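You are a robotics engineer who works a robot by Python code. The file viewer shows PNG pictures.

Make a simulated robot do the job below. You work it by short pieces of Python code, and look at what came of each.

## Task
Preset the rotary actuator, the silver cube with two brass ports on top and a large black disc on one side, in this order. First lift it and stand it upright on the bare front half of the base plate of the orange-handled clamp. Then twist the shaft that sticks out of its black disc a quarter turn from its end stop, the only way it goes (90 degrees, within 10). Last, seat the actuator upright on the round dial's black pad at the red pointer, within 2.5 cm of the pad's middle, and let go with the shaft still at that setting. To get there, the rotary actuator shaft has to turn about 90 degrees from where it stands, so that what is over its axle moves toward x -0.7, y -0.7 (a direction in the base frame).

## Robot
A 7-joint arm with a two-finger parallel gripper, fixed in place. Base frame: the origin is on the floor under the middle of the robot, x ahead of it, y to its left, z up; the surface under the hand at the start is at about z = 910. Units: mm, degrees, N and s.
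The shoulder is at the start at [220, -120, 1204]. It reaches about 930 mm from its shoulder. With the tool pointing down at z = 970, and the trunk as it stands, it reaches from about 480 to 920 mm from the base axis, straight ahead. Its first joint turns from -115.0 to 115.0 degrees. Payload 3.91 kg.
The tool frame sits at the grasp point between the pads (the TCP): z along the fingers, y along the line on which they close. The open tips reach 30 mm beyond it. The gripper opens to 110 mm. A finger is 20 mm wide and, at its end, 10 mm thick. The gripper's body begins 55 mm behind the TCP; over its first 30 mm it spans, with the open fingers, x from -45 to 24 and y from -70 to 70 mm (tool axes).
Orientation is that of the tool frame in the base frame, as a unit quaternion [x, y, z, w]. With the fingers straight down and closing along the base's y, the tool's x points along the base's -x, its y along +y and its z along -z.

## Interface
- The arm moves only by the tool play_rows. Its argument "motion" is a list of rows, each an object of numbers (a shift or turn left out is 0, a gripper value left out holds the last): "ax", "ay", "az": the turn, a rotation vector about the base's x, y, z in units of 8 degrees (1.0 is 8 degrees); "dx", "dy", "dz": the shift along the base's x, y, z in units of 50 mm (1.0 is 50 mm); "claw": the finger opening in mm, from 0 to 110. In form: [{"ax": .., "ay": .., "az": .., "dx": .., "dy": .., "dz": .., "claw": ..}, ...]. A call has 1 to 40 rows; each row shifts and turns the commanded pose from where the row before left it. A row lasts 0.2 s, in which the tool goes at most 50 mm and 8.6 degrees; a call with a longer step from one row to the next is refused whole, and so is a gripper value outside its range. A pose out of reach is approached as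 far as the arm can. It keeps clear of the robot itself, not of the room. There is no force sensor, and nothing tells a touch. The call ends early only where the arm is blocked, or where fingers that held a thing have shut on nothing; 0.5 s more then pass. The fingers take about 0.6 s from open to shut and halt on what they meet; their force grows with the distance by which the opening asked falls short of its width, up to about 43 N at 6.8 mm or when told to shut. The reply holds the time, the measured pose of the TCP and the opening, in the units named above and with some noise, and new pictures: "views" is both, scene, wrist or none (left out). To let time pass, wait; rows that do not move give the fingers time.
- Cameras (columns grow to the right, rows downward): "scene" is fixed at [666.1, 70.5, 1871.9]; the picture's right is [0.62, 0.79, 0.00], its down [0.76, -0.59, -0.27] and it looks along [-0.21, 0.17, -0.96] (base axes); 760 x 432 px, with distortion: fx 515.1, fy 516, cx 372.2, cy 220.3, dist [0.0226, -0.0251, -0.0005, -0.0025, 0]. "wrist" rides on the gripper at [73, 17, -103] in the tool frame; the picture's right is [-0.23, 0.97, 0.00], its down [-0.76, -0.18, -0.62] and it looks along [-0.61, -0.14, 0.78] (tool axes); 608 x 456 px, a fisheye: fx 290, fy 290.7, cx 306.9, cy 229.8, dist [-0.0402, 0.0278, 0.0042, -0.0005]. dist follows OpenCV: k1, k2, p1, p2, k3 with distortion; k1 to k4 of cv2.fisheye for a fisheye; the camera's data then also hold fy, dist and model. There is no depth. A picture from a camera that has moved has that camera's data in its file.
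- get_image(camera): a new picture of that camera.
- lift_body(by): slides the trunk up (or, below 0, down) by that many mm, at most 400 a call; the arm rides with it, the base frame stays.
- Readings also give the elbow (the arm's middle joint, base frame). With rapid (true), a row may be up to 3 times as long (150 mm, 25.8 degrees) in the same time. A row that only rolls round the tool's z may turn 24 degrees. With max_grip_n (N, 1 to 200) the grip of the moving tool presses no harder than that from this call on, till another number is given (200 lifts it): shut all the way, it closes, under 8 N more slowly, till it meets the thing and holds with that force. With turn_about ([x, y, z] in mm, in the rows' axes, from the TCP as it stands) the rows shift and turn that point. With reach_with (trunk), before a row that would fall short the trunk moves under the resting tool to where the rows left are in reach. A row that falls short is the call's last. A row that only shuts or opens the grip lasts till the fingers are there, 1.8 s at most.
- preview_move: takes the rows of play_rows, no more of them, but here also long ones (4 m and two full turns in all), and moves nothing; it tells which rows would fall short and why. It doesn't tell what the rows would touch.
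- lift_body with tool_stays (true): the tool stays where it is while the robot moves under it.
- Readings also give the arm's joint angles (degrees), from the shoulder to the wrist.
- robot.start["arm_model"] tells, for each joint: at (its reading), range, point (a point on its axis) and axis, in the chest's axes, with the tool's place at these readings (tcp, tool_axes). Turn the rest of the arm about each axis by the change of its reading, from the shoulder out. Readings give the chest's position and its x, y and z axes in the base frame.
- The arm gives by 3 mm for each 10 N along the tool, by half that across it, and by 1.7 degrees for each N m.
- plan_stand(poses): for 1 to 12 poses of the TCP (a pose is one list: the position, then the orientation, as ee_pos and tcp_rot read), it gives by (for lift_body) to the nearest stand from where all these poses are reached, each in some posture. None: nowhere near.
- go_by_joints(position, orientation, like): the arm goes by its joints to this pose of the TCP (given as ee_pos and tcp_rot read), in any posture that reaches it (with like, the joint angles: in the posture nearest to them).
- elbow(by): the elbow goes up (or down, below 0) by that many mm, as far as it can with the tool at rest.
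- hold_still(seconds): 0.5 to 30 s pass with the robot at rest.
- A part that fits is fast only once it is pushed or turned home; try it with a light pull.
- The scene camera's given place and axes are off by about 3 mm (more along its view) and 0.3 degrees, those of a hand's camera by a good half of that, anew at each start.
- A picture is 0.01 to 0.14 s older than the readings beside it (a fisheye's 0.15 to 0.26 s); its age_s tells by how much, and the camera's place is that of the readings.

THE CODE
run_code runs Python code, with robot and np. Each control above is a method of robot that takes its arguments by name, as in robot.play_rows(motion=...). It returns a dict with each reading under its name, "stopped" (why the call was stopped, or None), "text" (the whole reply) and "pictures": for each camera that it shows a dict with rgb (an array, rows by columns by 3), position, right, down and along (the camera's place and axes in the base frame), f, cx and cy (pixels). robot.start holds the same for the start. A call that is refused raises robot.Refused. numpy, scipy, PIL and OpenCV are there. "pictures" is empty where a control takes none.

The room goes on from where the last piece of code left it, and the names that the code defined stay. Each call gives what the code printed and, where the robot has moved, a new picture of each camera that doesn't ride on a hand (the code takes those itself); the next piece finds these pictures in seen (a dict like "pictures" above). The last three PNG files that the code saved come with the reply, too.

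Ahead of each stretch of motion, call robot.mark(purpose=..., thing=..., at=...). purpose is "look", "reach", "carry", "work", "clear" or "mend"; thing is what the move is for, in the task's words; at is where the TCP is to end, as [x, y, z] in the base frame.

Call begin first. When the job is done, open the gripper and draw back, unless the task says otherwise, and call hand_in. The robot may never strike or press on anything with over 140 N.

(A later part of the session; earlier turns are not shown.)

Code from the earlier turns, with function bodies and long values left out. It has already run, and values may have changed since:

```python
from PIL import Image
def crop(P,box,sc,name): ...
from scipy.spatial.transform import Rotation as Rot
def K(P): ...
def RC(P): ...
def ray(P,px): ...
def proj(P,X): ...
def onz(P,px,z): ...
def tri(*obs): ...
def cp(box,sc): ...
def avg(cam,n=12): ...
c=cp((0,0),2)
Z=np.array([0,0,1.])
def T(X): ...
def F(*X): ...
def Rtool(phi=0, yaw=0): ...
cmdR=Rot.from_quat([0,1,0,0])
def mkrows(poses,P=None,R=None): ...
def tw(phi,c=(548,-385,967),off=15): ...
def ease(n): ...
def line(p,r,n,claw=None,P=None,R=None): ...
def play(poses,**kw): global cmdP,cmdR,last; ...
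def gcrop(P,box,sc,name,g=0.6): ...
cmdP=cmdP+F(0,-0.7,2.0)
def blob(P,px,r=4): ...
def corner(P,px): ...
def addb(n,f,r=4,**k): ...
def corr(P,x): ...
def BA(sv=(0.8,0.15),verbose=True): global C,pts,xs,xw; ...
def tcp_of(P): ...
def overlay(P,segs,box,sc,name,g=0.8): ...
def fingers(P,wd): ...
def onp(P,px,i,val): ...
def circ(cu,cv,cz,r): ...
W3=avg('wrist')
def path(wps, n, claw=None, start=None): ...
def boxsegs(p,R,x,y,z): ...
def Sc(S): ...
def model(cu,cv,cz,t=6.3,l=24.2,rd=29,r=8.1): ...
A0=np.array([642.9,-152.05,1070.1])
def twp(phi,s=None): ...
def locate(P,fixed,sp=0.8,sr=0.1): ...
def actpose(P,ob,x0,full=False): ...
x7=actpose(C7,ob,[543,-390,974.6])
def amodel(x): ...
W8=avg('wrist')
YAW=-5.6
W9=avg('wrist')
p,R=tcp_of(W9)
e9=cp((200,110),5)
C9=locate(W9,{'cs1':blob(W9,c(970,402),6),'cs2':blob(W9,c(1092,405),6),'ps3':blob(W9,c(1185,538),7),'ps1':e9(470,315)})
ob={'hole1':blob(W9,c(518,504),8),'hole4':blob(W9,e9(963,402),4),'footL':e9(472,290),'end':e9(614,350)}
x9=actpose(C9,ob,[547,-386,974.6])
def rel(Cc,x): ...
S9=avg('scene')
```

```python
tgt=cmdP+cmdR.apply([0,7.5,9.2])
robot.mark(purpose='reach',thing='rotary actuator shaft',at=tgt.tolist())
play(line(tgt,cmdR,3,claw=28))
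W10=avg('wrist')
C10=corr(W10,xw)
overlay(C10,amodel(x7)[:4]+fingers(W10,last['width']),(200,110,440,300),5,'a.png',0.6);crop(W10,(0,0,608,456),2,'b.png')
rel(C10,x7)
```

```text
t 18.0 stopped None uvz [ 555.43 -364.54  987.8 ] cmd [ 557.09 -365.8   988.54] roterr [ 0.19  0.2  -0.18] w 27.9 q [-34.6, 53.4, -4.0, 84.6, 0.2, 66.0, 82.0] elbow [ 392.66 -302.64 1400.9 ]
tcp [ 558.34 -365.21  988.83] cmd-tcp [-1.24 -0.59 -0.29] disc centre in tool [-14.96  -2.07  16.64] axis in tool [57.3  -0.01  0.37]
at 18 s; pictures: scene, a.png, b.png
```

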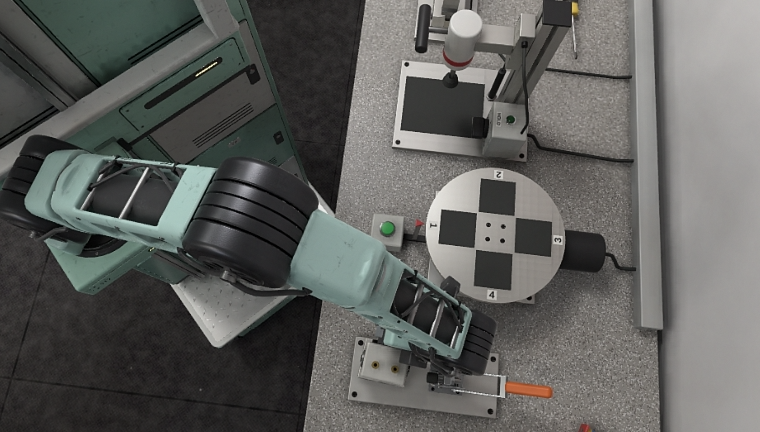

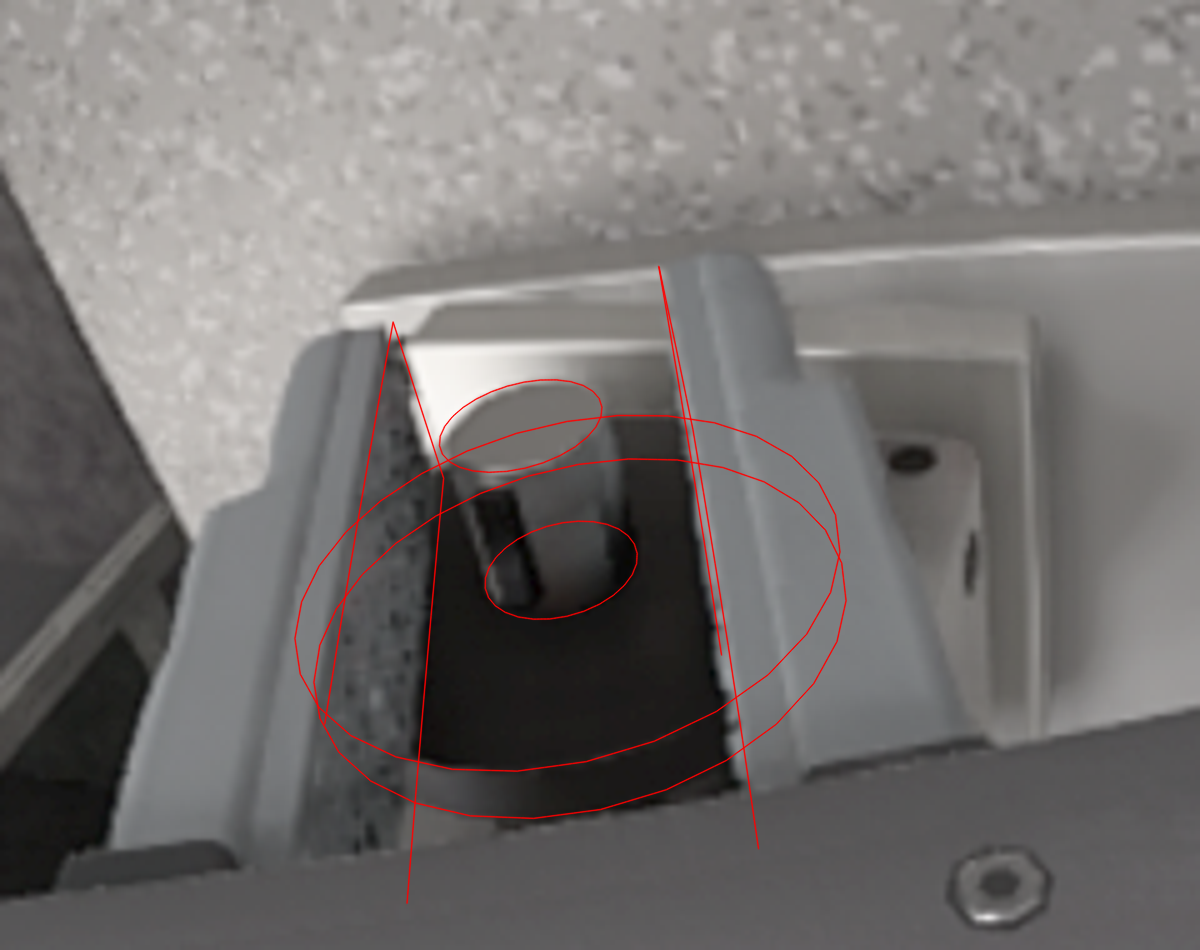

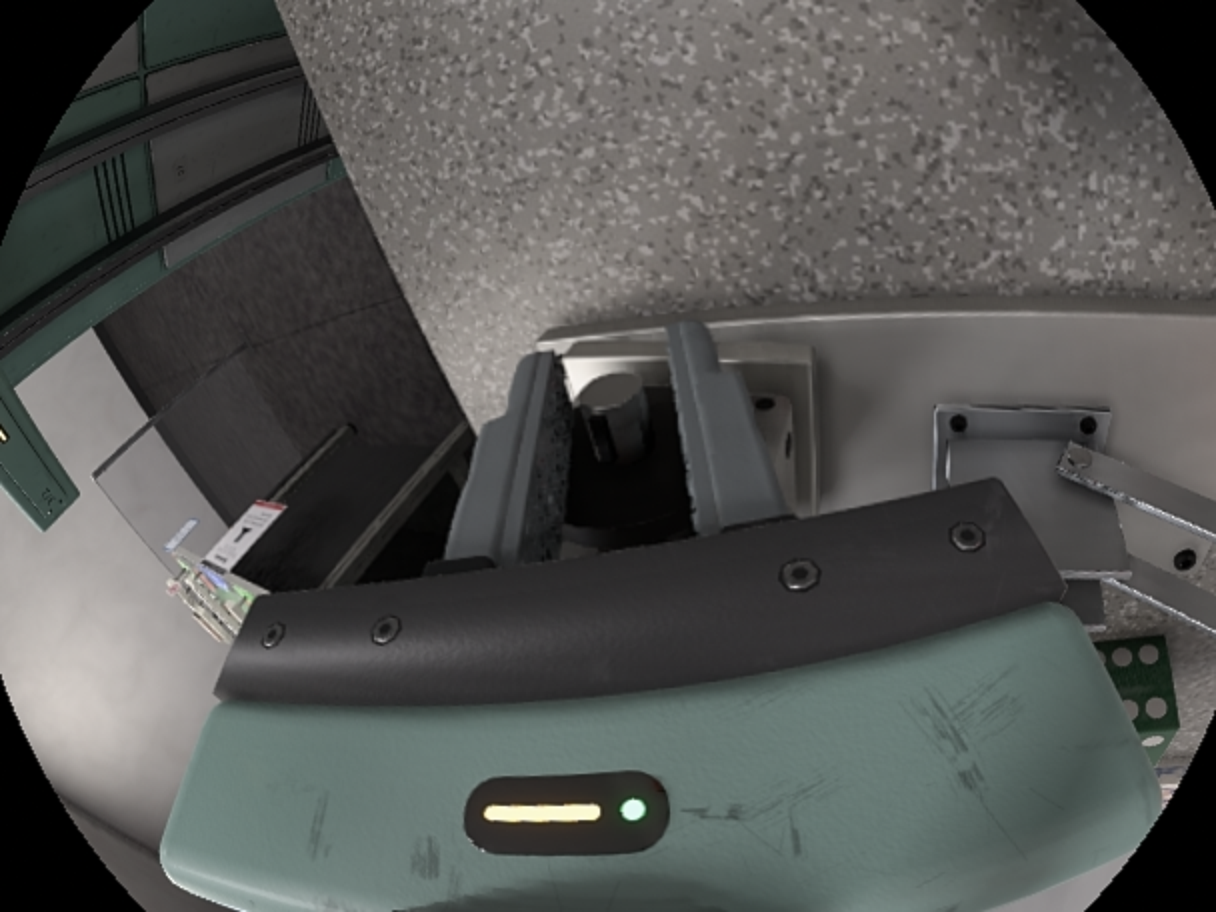

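```python
tgt=cmdP+cmdR.apply([-1.5,-1.9,0])
robot.mark(purpose='reach',thing='rotary actuator shaft',at=tgt.tolist())
play([(tgt,cmdR,None),(tgt,cmdR,0)])
W11=avg('wrist');S11=avg('scene')
OFF=16.1; ctr=cmdP+cmdR.apply([0,0,OFF]);print('centre',T(ctr))
def tpose(phi,cl=None):
    R=Rtool(phi,YAW); return (ctr-R.apply([0,0,OFF]),R,cl)
def ports(S): return [T(onz(C['S'],blob(S,cp((330,290),6.5)(*q),3),1019.6)) for q in[(295,486),(421,515)]]
print(ports(S11))
gcrop(W11,(200,110,440,300),5,'a.png')
if 12<last['width']<19:
    robot.mark(purpose='work',thing='rotary actuator shaft',at=tpose(-66)[0].tolist())
    play([tpose(p) for p in(21,16,10,5,2)])
    W12=avg('wrist');S12=avg('scene');print(ports(S12))
    overlay(corr(W12,xw),amodel(x7),(200,110,440,300),5,'b.png',0.6);rel(corr(W12,xw),x7)
    gcrop(S12,(330,290,520,432),6.5,'c.png',0.7)
```

```text
t 18.9 stopped None uvz [ 555.14 -366.09  989.  ] cmd [ 555.22 -367.13  989.32] roterr [ 0.19  0.2  -0.18] w 15.2 q [-34.4, 53.2, -4.1, 84.8, 0.1, 66.0, 81.8] elbow [ 391.1  -305.04 1399.8 ]
centre [ 548.7  -366.49  974.61]
[array([ 528.07, -418.2 , 1019.6 ]), array([ 560.03, -421.33, 1019.6 ])]
t 20.3 stopped None uvz [ 548.72 -363.6   990.5 ] cmd [ 549.26 -366.54  990.7 ] roterr [ 0.24 -0.13  0.15] w 15.1 q [-32.2, 42.3, -2.2, 104.9, 2.4, 34.6, 78.8] elbow [ 347.54 -304.37 1458.5 ]
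[array([ 527.82, -417.87, 1019.6 ]), array([ 559.59, -421.09, 1019.6 ])]
tcp [ 550.58 -366.51  991.29] cmd-tcp [-1.32 -0.04 -0.59] disc centre in tool [-12.93  -0.62  16.81] axis in tool [57.3   0.1   0.44]
at 20 s; pictures: scene, a.png, b.png, c.png
```

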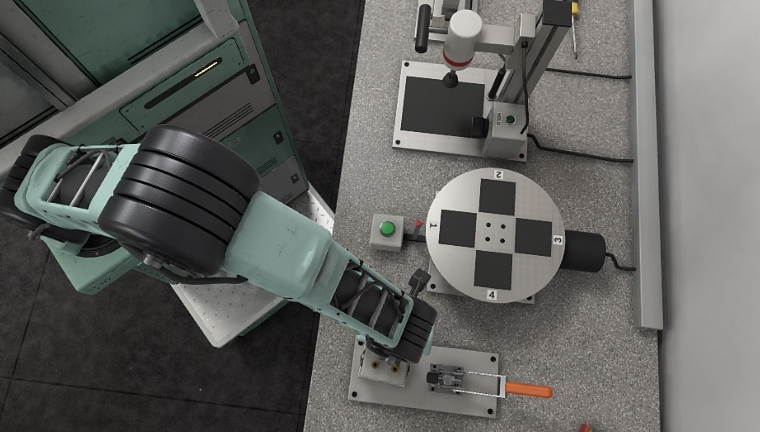

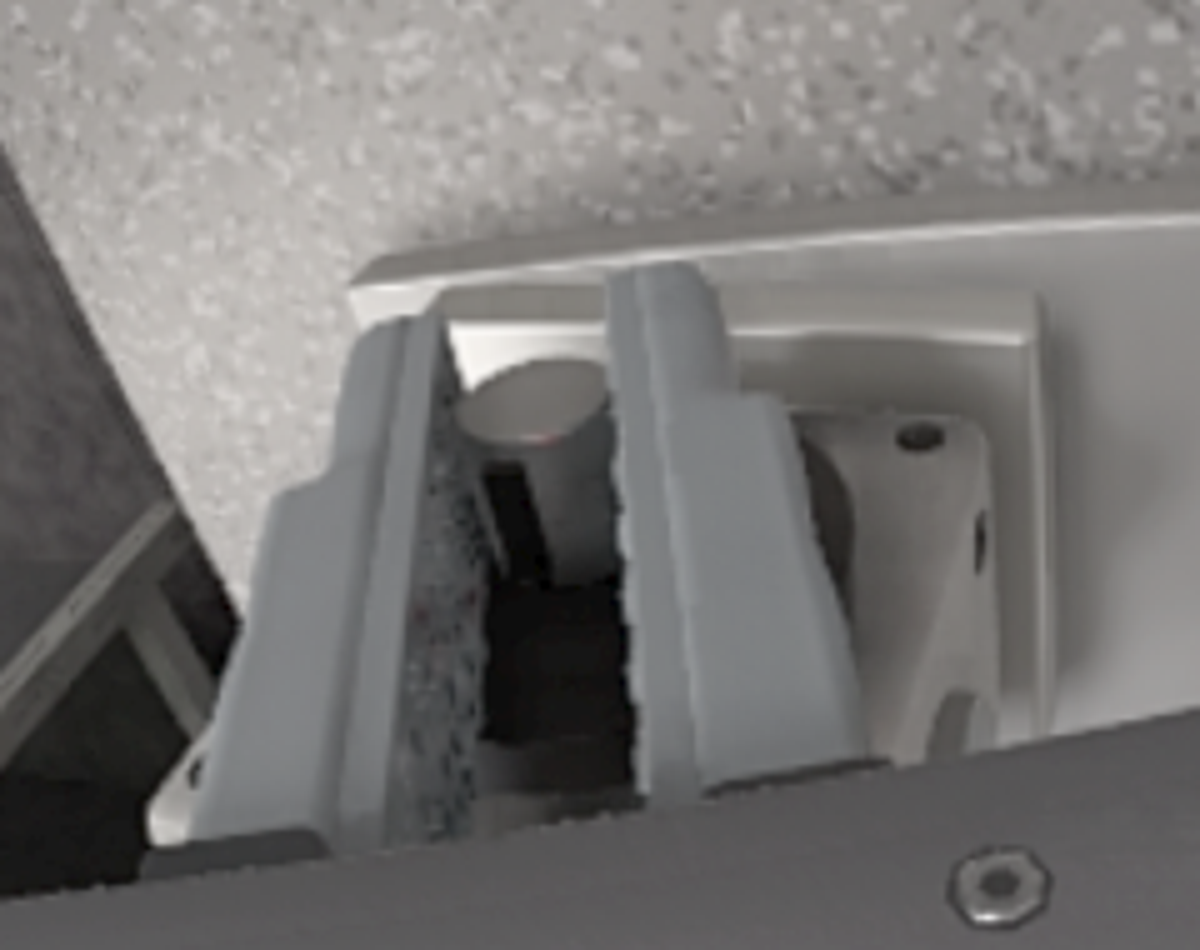

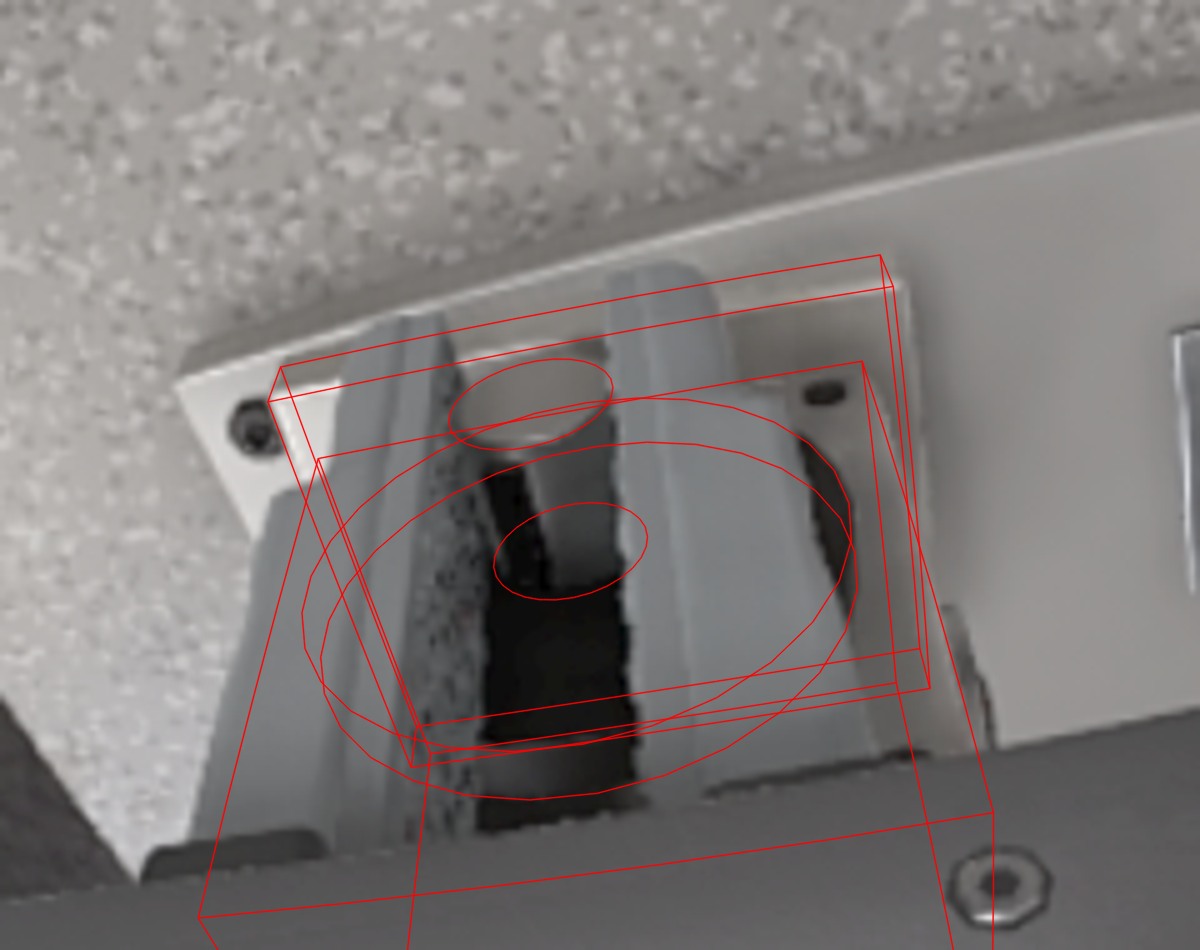

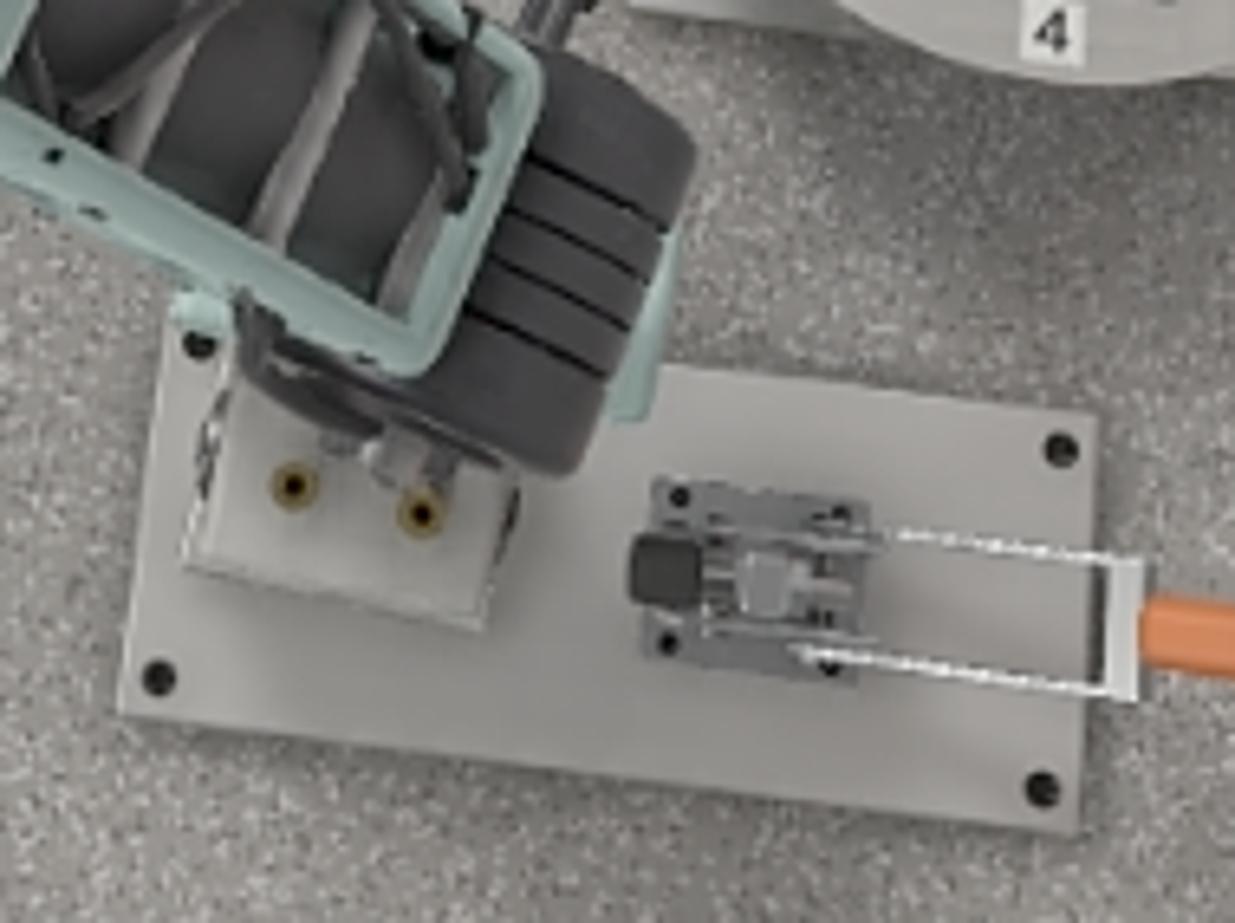

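```python
am=robot.start['arm_model']
def fk(q):
    R=Rot.identity();t=np.zeros(3);ax=[];pt=[]
    for i in range(7):
        a_=R.apply(am['axis'][i]);a_/=np.linalg.norm(a_);p_=R.apply(am['point'][i])+t;ax.append(a_);pt.append(p_)
        r=Rot.from_rotvec(a_*np.radians(q[i]-am['at'][i]));R=r*R;t=r.apply(t-p_)+p_
    p=R.apply(am['tcp'])+t;Rt=R*Rot.from_matrix(np.array(am['tool_axes']).T)
    J=np.array([np.r_[np.cross(ax[i],p-pt[i])/1000,ax[i]] for i in range(7)]).T
    return p+np.array(last['chest position']),Rt,J,pt
q=np.array(last['joint angles'],float);print(T(fk(q)[0]))
for ph in np.arange(1,-67,-1):
    P_,R_,_=tpose(ph)
    for _ in range(20):
        p,R,J,pt=fk(q);e=np.r_[(P_-p)/1000,(R_*R.inv()).as_rotvec()]
        q+=np.degrees(J.T@np.linalg.solve(J@J.T+1e-4*np.eye(6),e))
    if ph%4==2:print(ph,q,T(pt[3]+last['chest position']),T(pt[5]+last['chest position']))
print(robot.preview_move(motion=mkrows([tpose(p) for p in np.arange(-2,-67,-4)]))['text'])
```

```text
[ 549.68 -365.61  992.7 ]
-2 [-31.47  41.18  -1.63 108.04   2.91  28.88  78.2 ] [ 343.22 -307.86 1466.67] [ 541.04 -365.76 1195.58]
-6 [-30.37  39.95  -0.57 111.25   3.53  22.96  77.23] [ 336.54 -310.95 1472.62] [ 525.72 -364.26 1194.5 ]
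-10 [-28.92  38.94   0.85 114.35   4.13  16.94  76.16] [ 330.34 -315.36 1477.44] [ 510.51 -362.76 1192.35]
-14 [-27.06  38.17   2.72 117.34   4.61  10.82  75.05] [ 324.64 -321.4  1481.04] [ 495.49 -361.29 1189.15]
-18 [-24.76  37.7    5.05 120.2    4.77   4.59  74.05] [ 319.5  -329.21 1483.3 ] [ 480.72 -359.84 1184.89]
-22 [-22.14  37.55   7.69 122.92   4.44  -1.74  73.37] [ 315.06 -338.51 1484.1 ] [ 466.29 -358.43 1179.62]
-26 [-19.46  37.74  10.32 125.49   3.51  -8.16  73.12] [ 311.61 -348.58 1483.38] [ 452.26 -357.05 1173.34]
-30 [-17.    38.26  12.62 127.89   2.08 -14.66  73.26] [ 309.48 -358.54 1481.18] [ 438.7  -355.72 1166.1 ]
-34 [-14.94  39.08  14.39 130.1    0.37 -21.22  73.62] [ 308.86 -367.91 1477.54] [ 425.67 -354.45 1157.92]
-38 [-13.29  40.18  15.63 132.11  -1.44 -27.84  73.99] [ 309.8  -376.67 1472.47] [ 413.24 -353.23 1148.85]
-42 [-11.99  41.55  16.42 133.89  -3.24 -34.53  74.26] [ 312.17 -385.01 1465.92] [ 401.48 -352.07 1138.93]
-46 [-10.96  43.2   16.89 135.42  -5.   -41.25  74.36] [ 315.78 -393.21 1457.8 ] [ 390.43 -350.99 1128.21]
-50 [-10.12  45.12  17.1  136.69  -6.75 -47.96  74.26] [ 320.4  -401.41 1448.05] [ 380.15 -349.98 1116.74]
-54 [ -9.42  47.29  17.14 137.67  -8.51 -54.62  73.98] [ 325.75 -409.68 1436.68] [ 370.69 -349.06 1104.58]
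-58 [ -8.83  49.69  17.05 138.36 -10.34 -61.18  73.53] [ 331.56 -417.96 1423.73] [ 362.1  -348.21 1091.79]
-62 [ -8.31  52.26  16.87 138.73 -12.25 -67.58  72.94] [ 337.56 -426.11 1409.35] [ 354.42 -347.46 1078.43]
-66 [ -7.88  54.97  16.6  138.79 -14.28 -73.77  72.23] [ 343.5  -433.92 1393.76] [ 347.69 -346.8  1064.56]
every row is in reach
at 20 s; pictures: scene
```

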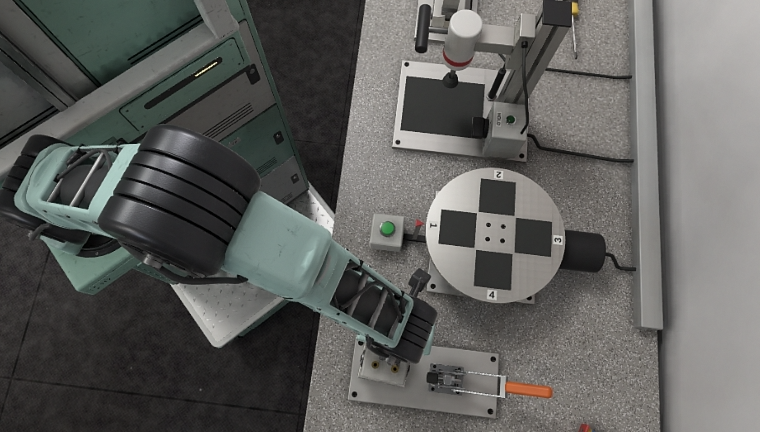

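```python
robot.mark(purpose='work',thing='rotary actuator shaft',at=tpose(-65.5)[0].tolist())
play([tpose(p) for p in(-1,-5,-9.5,-14,-18.5,-23,-27.5,-32,-36.5,-41,-45.5,-50,-54.5,-58.5,-61.5,-64,-65.5)])
W13=avg('wrist');S13=avg('scene');print(ports(S13))
overlay(corr(W13,xw),amodel(x7),(200,110,440,300),5,'a.png',0.6);rel(corr(W13,xw),x7)
gcrop(S13,(280,290,520,432),5,'b.png',0.7)
im=np.hstack([P['rgb'][160:250,270:350] for P in(W11,W12,W13)]);gcrop({'rgb':im},(0,0,240,90),6,'c.png',0.5)
```

```text
t 24.0 stopped None uvz [ 532.59 -364.41  981.3 ] cmd [ 534.12 -365.06  981.29] roterr [-0.11 -0.09  0.14] w 15.1 q [-8.8, 54.4, 16.1, 139.0, -13.8, -73.4, 72.7] elbow [ 342.09 -427.04 1399.1 ]
[array([ 527.85, -417.43, 1019.6 ]), array([ 559.72, -420.22, 1019.6 ])]
tcp [ 533.95 -364.1   981.08] cmd-tcp [ 0.18 -0.96  0.2 ] disc centre in tool [-13.66   0.43  17.  ] axis in tool [57.3  -0.12  0.09]
at 24 s; pictures: scene, a.png, b.png, c.png
```

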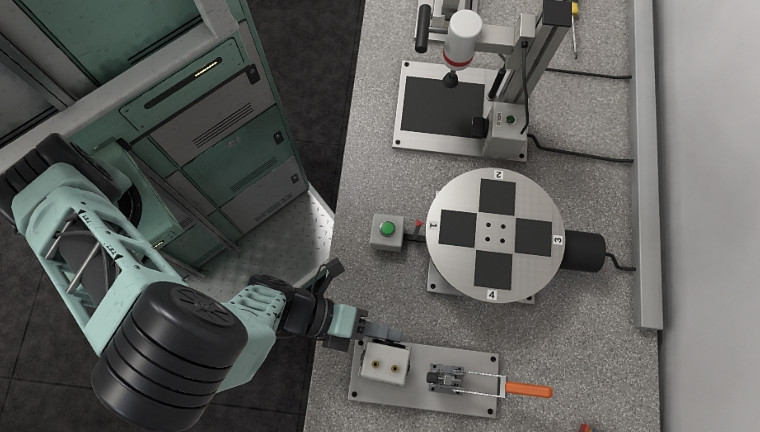

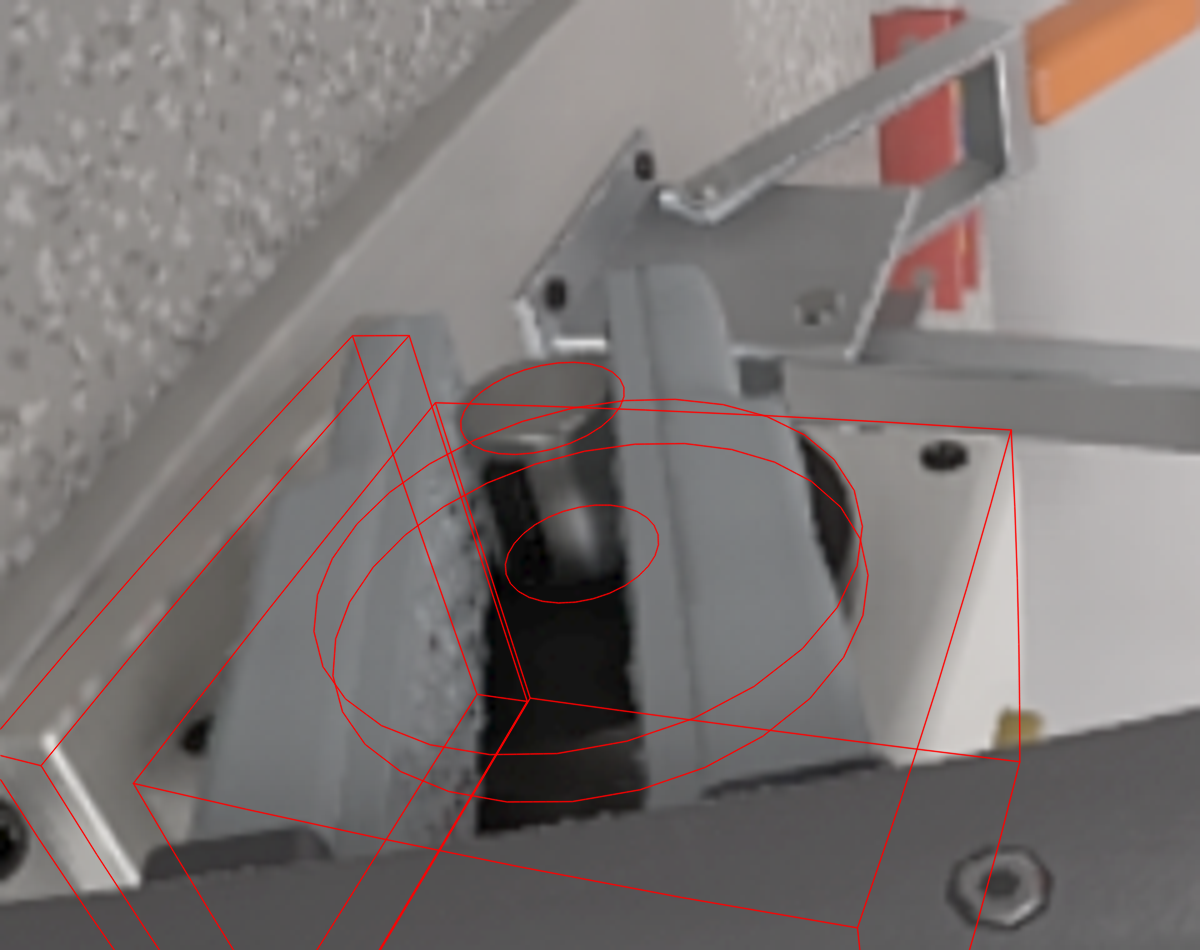

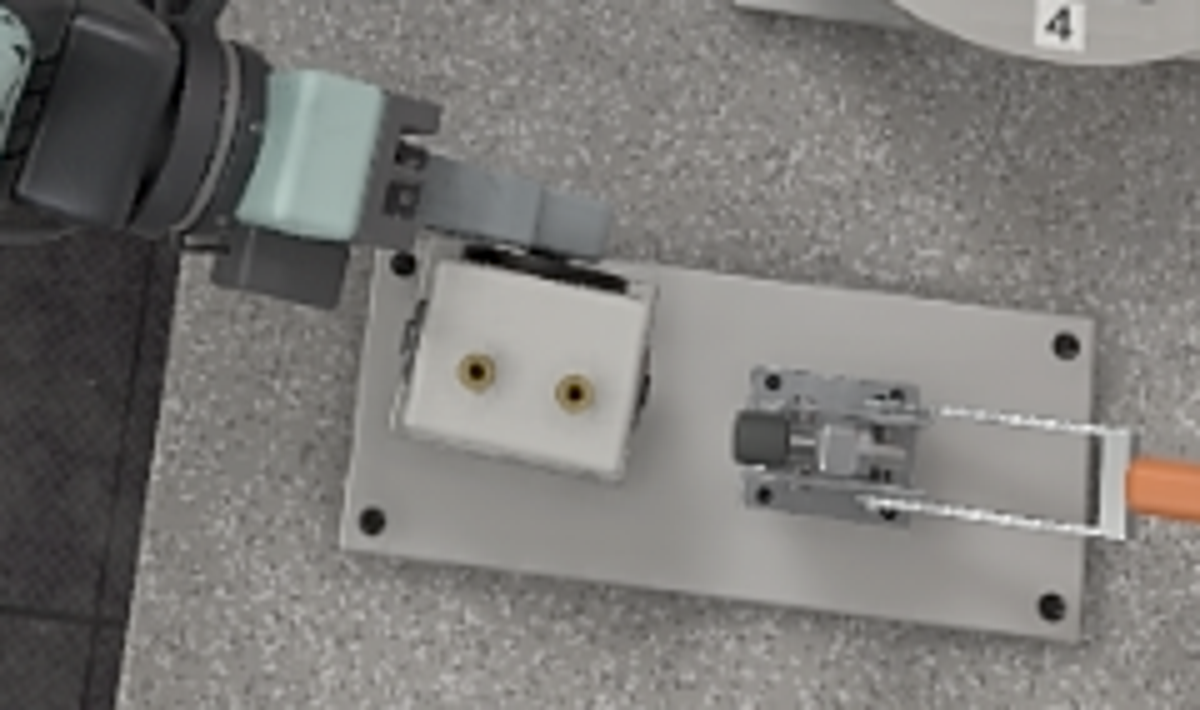

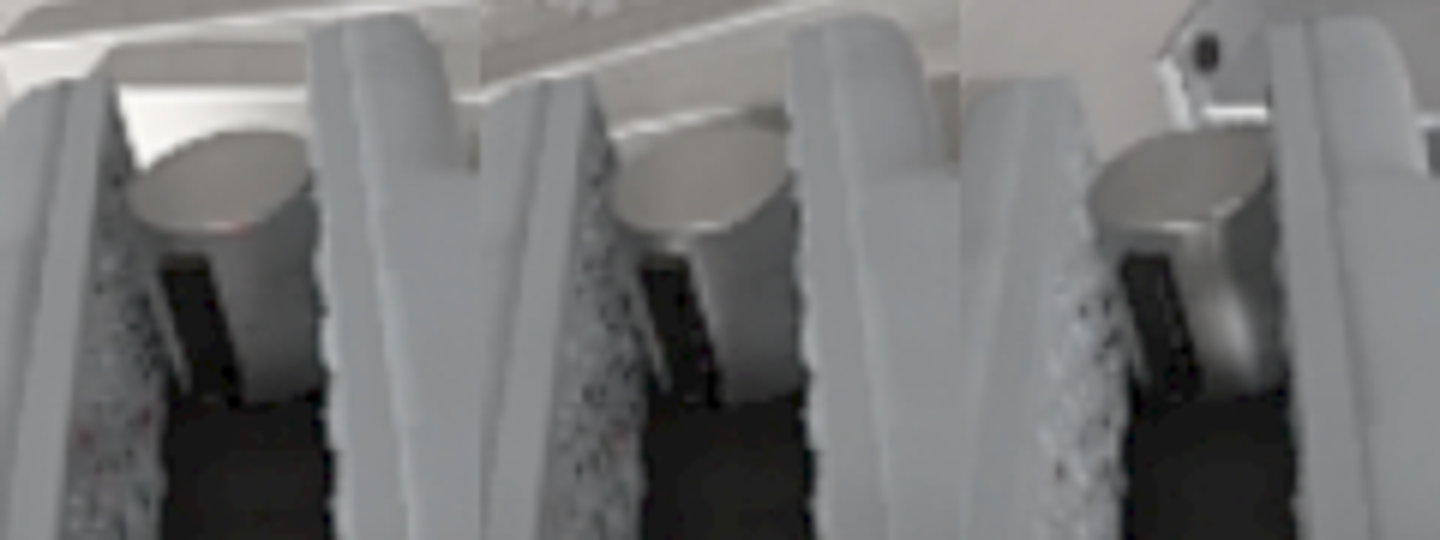

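```python
robot.mark(purpose='clear',thing='rotary actuator shaft',at=cmdP.tolist())
play([(cmdP,cmdR,34)])
pp=ports(S13);mid=(pp[0]+pp[1])/2;Y2=-5.1
axd=np.array([-np.sin(np.radians(Y2)),np.cos(np.radians(Y2)),0])
G=mid+7.3*axd+np.array([0.4,0.3,0]);G[2]=1022.4;print(G)
def rp(ph,off,dv,cl,yaw=YAW):
    R=Rtool(ph,yaw);return (ctr-R.apply([0,0,off])+F(axd)*dv,R,cl)
ps=[rp(-62,24,2,None),rp(-55,36,3,None),rp(-47,48,3,None),rp(-39,58,3,None),rp(-31,66,3,88),rp(-23,73,2,None),rp(-15,78,-2,None),rp(-8,81,-12,None),rp(-3,80,-26,None,Y2),rp(0,76,-38,None,Y2)]
ps+=[(F(G+axd*dv+Z*dz),Rtool(0,Y2),None) for dv,dz in[(1.5,19),(0,9),(0,3),(0,0)]]
for p in ps:print(T(p[0]))
assert last['width']>30
robot.mark(purpose='reach',thing='rotary actuator',at=F(G).tolist())
play(ps);cur_phi=0
W14=avg('wrist');crop(W14,(0,0,608,456),2,'a.png');gcrop(W14,(220,30,380,160),7,'b.png',0.7)
for P in(W3,W14):print([blob(P,c(*q),8) for q in[(559,466),(693,442),(471,332),(721,278)]])
```

```text
t 24.8 stopped None uvz [ 533.09 -364.35  981.5 ] cmd [ 534.12 -365.06  981.29] roterr [-0.11 -0.09  0.14] w 34.4 q [-8.8, 54.3, 16.1, 138.9, -13.8, -73.2, 72.7] elbow [ 342.09 -427.04 1399.1 ]
[ 544.83 -411.26 1022.4 ]
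[ 527.79 -362.43  985.88]
[ 519.62 -360.62  995.26]
[ 514.03 -360.07 1007.35]
[ 512.64 -359.94 1019.68]
[ 515.14 -360.18 1031.18]
[ 520.49 -361.71 1041.81]
[ 528.43 -366.51 1049.95]
[ 536.42 -377.34 1054.82]
[ 542.22 -392.01 1054.5 ]
[ 545.33 -404.34 1050.61]
[ 544.97 -409.76 1041.4 ]
[ 544.83 -411.26 1031.4 ]
[ 544.83 -411.26 1025.4 ]
[ 544.83 -411.26 1022.4 ]
t 28.0 stopped None uvz [ 543.16 -412.31 1020.8 ] cmd [ 544.83 -411.26 1022.4 ] roterr [0.03 0.25 0.06] w 87.6 q [-26.2, 39.1, -0.9, 104.3, 0.8, 36.7, 74.7] elbow [ 324.29 -327.51 1477.2 ]
[array([278.97, 233.41]), array([346.31, 221.38]), array([235.17, 165.7 ]), array([360.41, 138.86])]
[array([279.77, 228.32]), array([346.35, 216.17]), array([236.08, 161.38]), array([360.27, 134.63])]
at 28 s; pictures: scene, a.png, b.png
```

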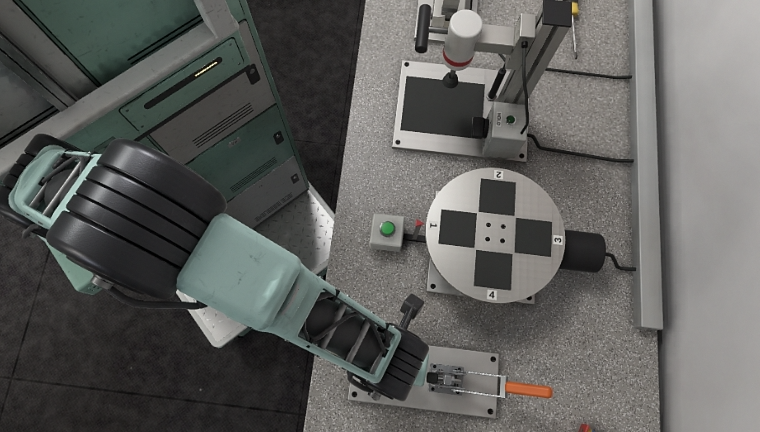

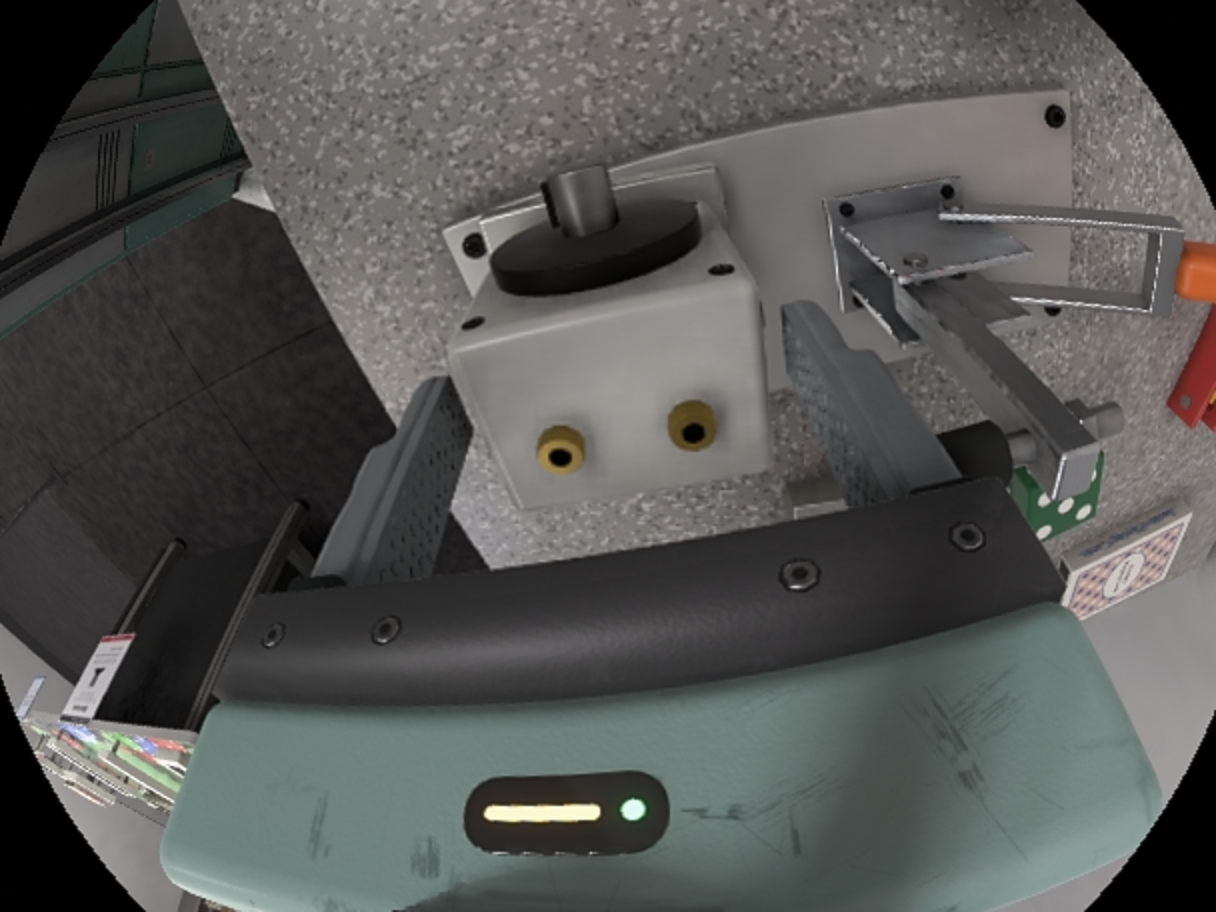

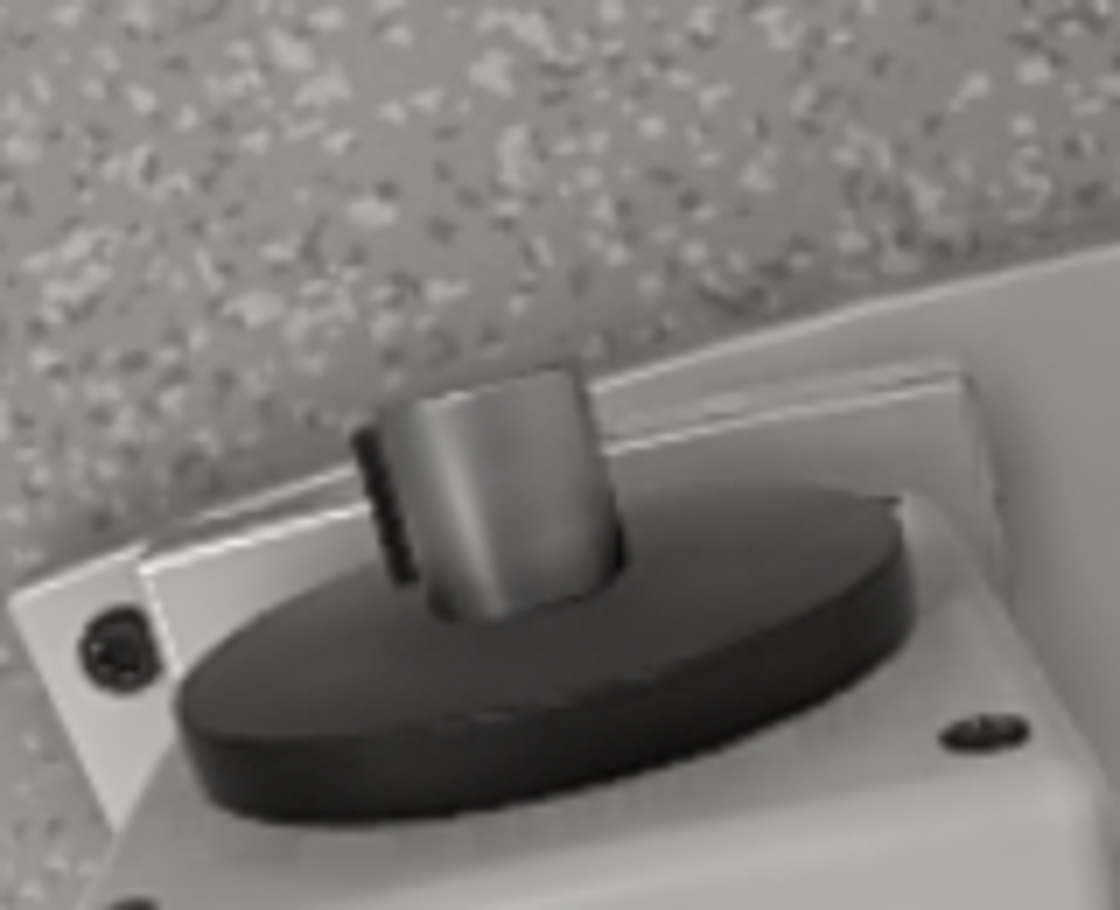

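```python
def keysegs(x,ang):
    Ra=Rot.from_rotvec(np.radians(x[3:6]));Rk=Rot.from_rotvec([0,np.radians(ang),0])
    return [[F(Ra.apply(q)+x[:3]) for q in s_] for s_ in boxsegs(np.zeros(3),Rk,(-2,2),(9.6,22.6),(7.7,9.6))]
C14=corr(W14,xw)
x14=actpose(C14,dict(zip(('port1','port2','hole1','hole2'),[blob(W14,q,8) for q in[(279.8,228.3),(346.3,216.2),(236,161.4),(360.3,134.6)]])),[547,-386,974.6],True);rel(C14,x14)
x3=np.r_[A0,0,0,0];rel(C['W3'],x3)
C13=corr(W13,xw)
x13=actpose(C13,{'hole2':blob(W13,e9(943,456),6),'end':e9(536,401),'hole3':e9(200,735)},[547,-386,974.6])
ims=[]
for Cc,x,an,bx in[(C['W3'],x3,0,(262,75,322,135)),(C13,x13,-90,(280,175,340,235)),(C14,x14,-90,(262,75,322,135))]:
    overlay(Cc,keysegs(x,an)+amodel(x)[3:4],bx,8,'t.png',0.55);ims.append(np.array(Image.open('t.png')))
import os;os.remove('t.png')
Image.fromarray(np.hstack(ims)).save('a.png')
print('hand swing',np.degrees((tcp_of(W13)[1]*tcp_of(W11)[1].inv()).magnitude()))
```

```text
act [ 546.75 -383.88  972.08    0.5     0.29   -5.24] res [-0.07 -0.02  0.01 -0.03  0.03  0.06  0.04 -0.01 -0.04  0.01  0.  ]
tcp [ 544.16 -411.08 1022.22] cmd-tcp [ 0.67 -0.17  0.18] disc centre in tool [33.84  0.49 50.08] axis in tool [57.3   0.19 -0.51]
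tcp [ 643.06 -178.02 1118.03] cmd-tcp [ -98.23 -233.24  -95.63] disc centre in tool [32.36  0.1  48.01] axis in tool [57.3   0.04  0.13]
act [ 546.87 -384.17  974.45    0.05   -0.04   -6.37] res [ 0.47  0.18  0.12 -0.93  0.06  0.89 -0.45  0.15 -0.13]
hand swing 89.7484312048627
at 28 s; pictures: a.png
```

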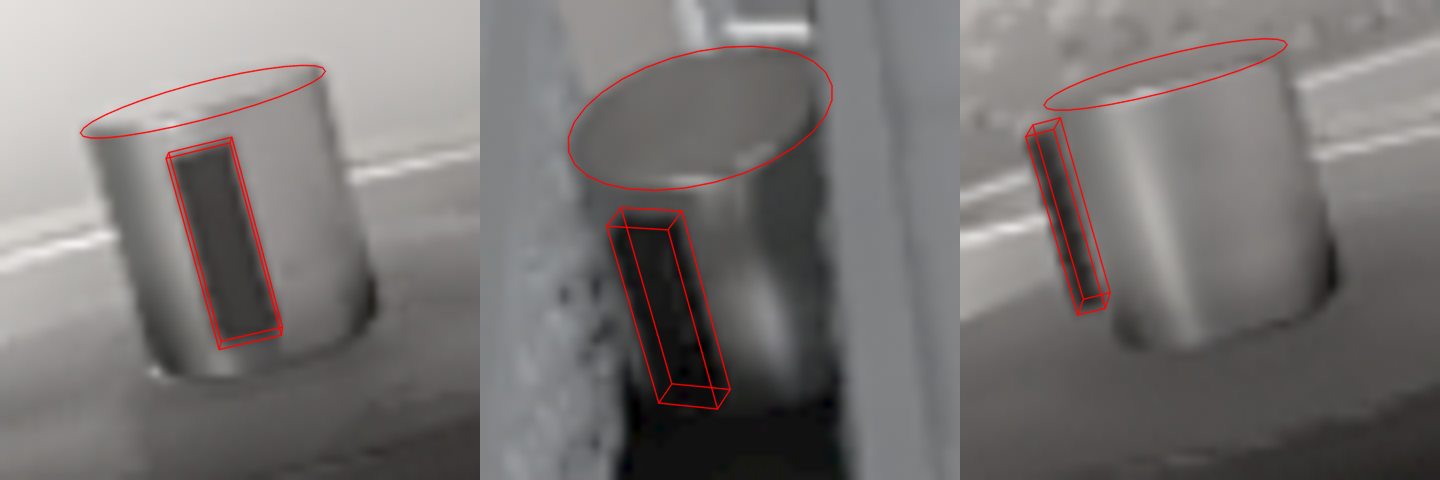

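```python
robot.mark(purpose='reach',thing='rotary actuator',at=cmdP.tolist())
play([(cmdP,cmdR,0)])
def inhand():
    W=avg('wrist',6);Cc=corr(W,xw);p,R=tcp_of(W)
    bl=[blob(W,blob(W,q,9),8) for q in[(279.5,230),(346.3,218),(236,163),(360.3,136)]];print(bl)
    x=actpose(Cc,dict(zip(('port1','port2','hole1','hole2'),bl)),T(p+R.apply([26,0,48])),True);rel(Cc,x);return W,x
W15,x15=inhand()
assert 69<last['width']<74
wp=[(544.8,-411,1050,0),(547,-392,1115,0),(562,-335,1150,0),(618,-212,1154,0),(643.2,-178,1134,0)]
ps=path(wp,14)
ps=[(p[0],Rtool(0,Y2*(1-np.clip((i-1)/9,0,1))),None) for i,p in enumerate(ps)]
ps+=[(F(643.2,-178,z),Rtool(),None) for z in(1125,1119.5,1117)]
robot.mark(purpose='carry',thing='rotary actuator',at=ps[-1][0].tolist())
play(ps)
W16,x16=inhand();crop(W16,(0,0,608,456),2,'a.png')
S16=avg('scene');crop(S16,(400,160,530,280),8,'b.png')
```

```text
t 29.1 stopped None uvz [ 543.44 -412.03 1021.  ] cmd [ 544.83 -411.26 1022.4 ] roterr [0.03 0.25 0.06] w 71.5 q [-26.2, 39.1, -0.9, 104.2, 0.8, 36.8, 74.8] elbow [ 324.29 -327.51 1477.2 ]
[array([278.98, 232.29]), array([346.22, 220.31]), array([235.06, 164.9 ]), array([360.06, 138.06])]
act [ 546.33 -384.75  973.97    0.1     0.21   -5.2 ] res [-0.03  0.06 -0.15 -0.06  0.06  0.08  0.12 -0.08 -0.01  0.    0.  ]
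tcp [ 544.26 -410.86 1022.41] cmd-tcp [ 0.57 -0.4  -0.01] disc centre in tool [32.68  0.08 48.43] axis in tool [57.3   0.1  -0.08]
t 32.7 stopped None uvz [ 642.84 -177.64 1117.5 ] cmd [ 643.2 -178.  1117. ] roterr [-0.09  0.21 -0.16] w 71.5 q [-49.1, 39.2, 3.8, 83.7, -2.9, 57.4, 98.6] elbow [ 339.04 -220.28 1476.4 ]
[array([278.96, 232.32]), array([346.2 , 220.32]), array([235.07, 164.88]), array([360.04, 138.12])]
act [ 643.25 -152.   1068.6    -0.13    0.25   -0.37] res [-0.04  0.06 -0.15 -0.06  0.07  0.08  0.12 -0.08 -0.01 -0.    0.  ]
tcp [ 643.41 -178.   1117.17] cmd-tcp [-0.21 -0.   -0.17] disc centre in tool [32.55  0.01 48.55] axis in tool [57.3   0.19  0.06]
at 33 s; pictures: scene, a.png, b.png
```

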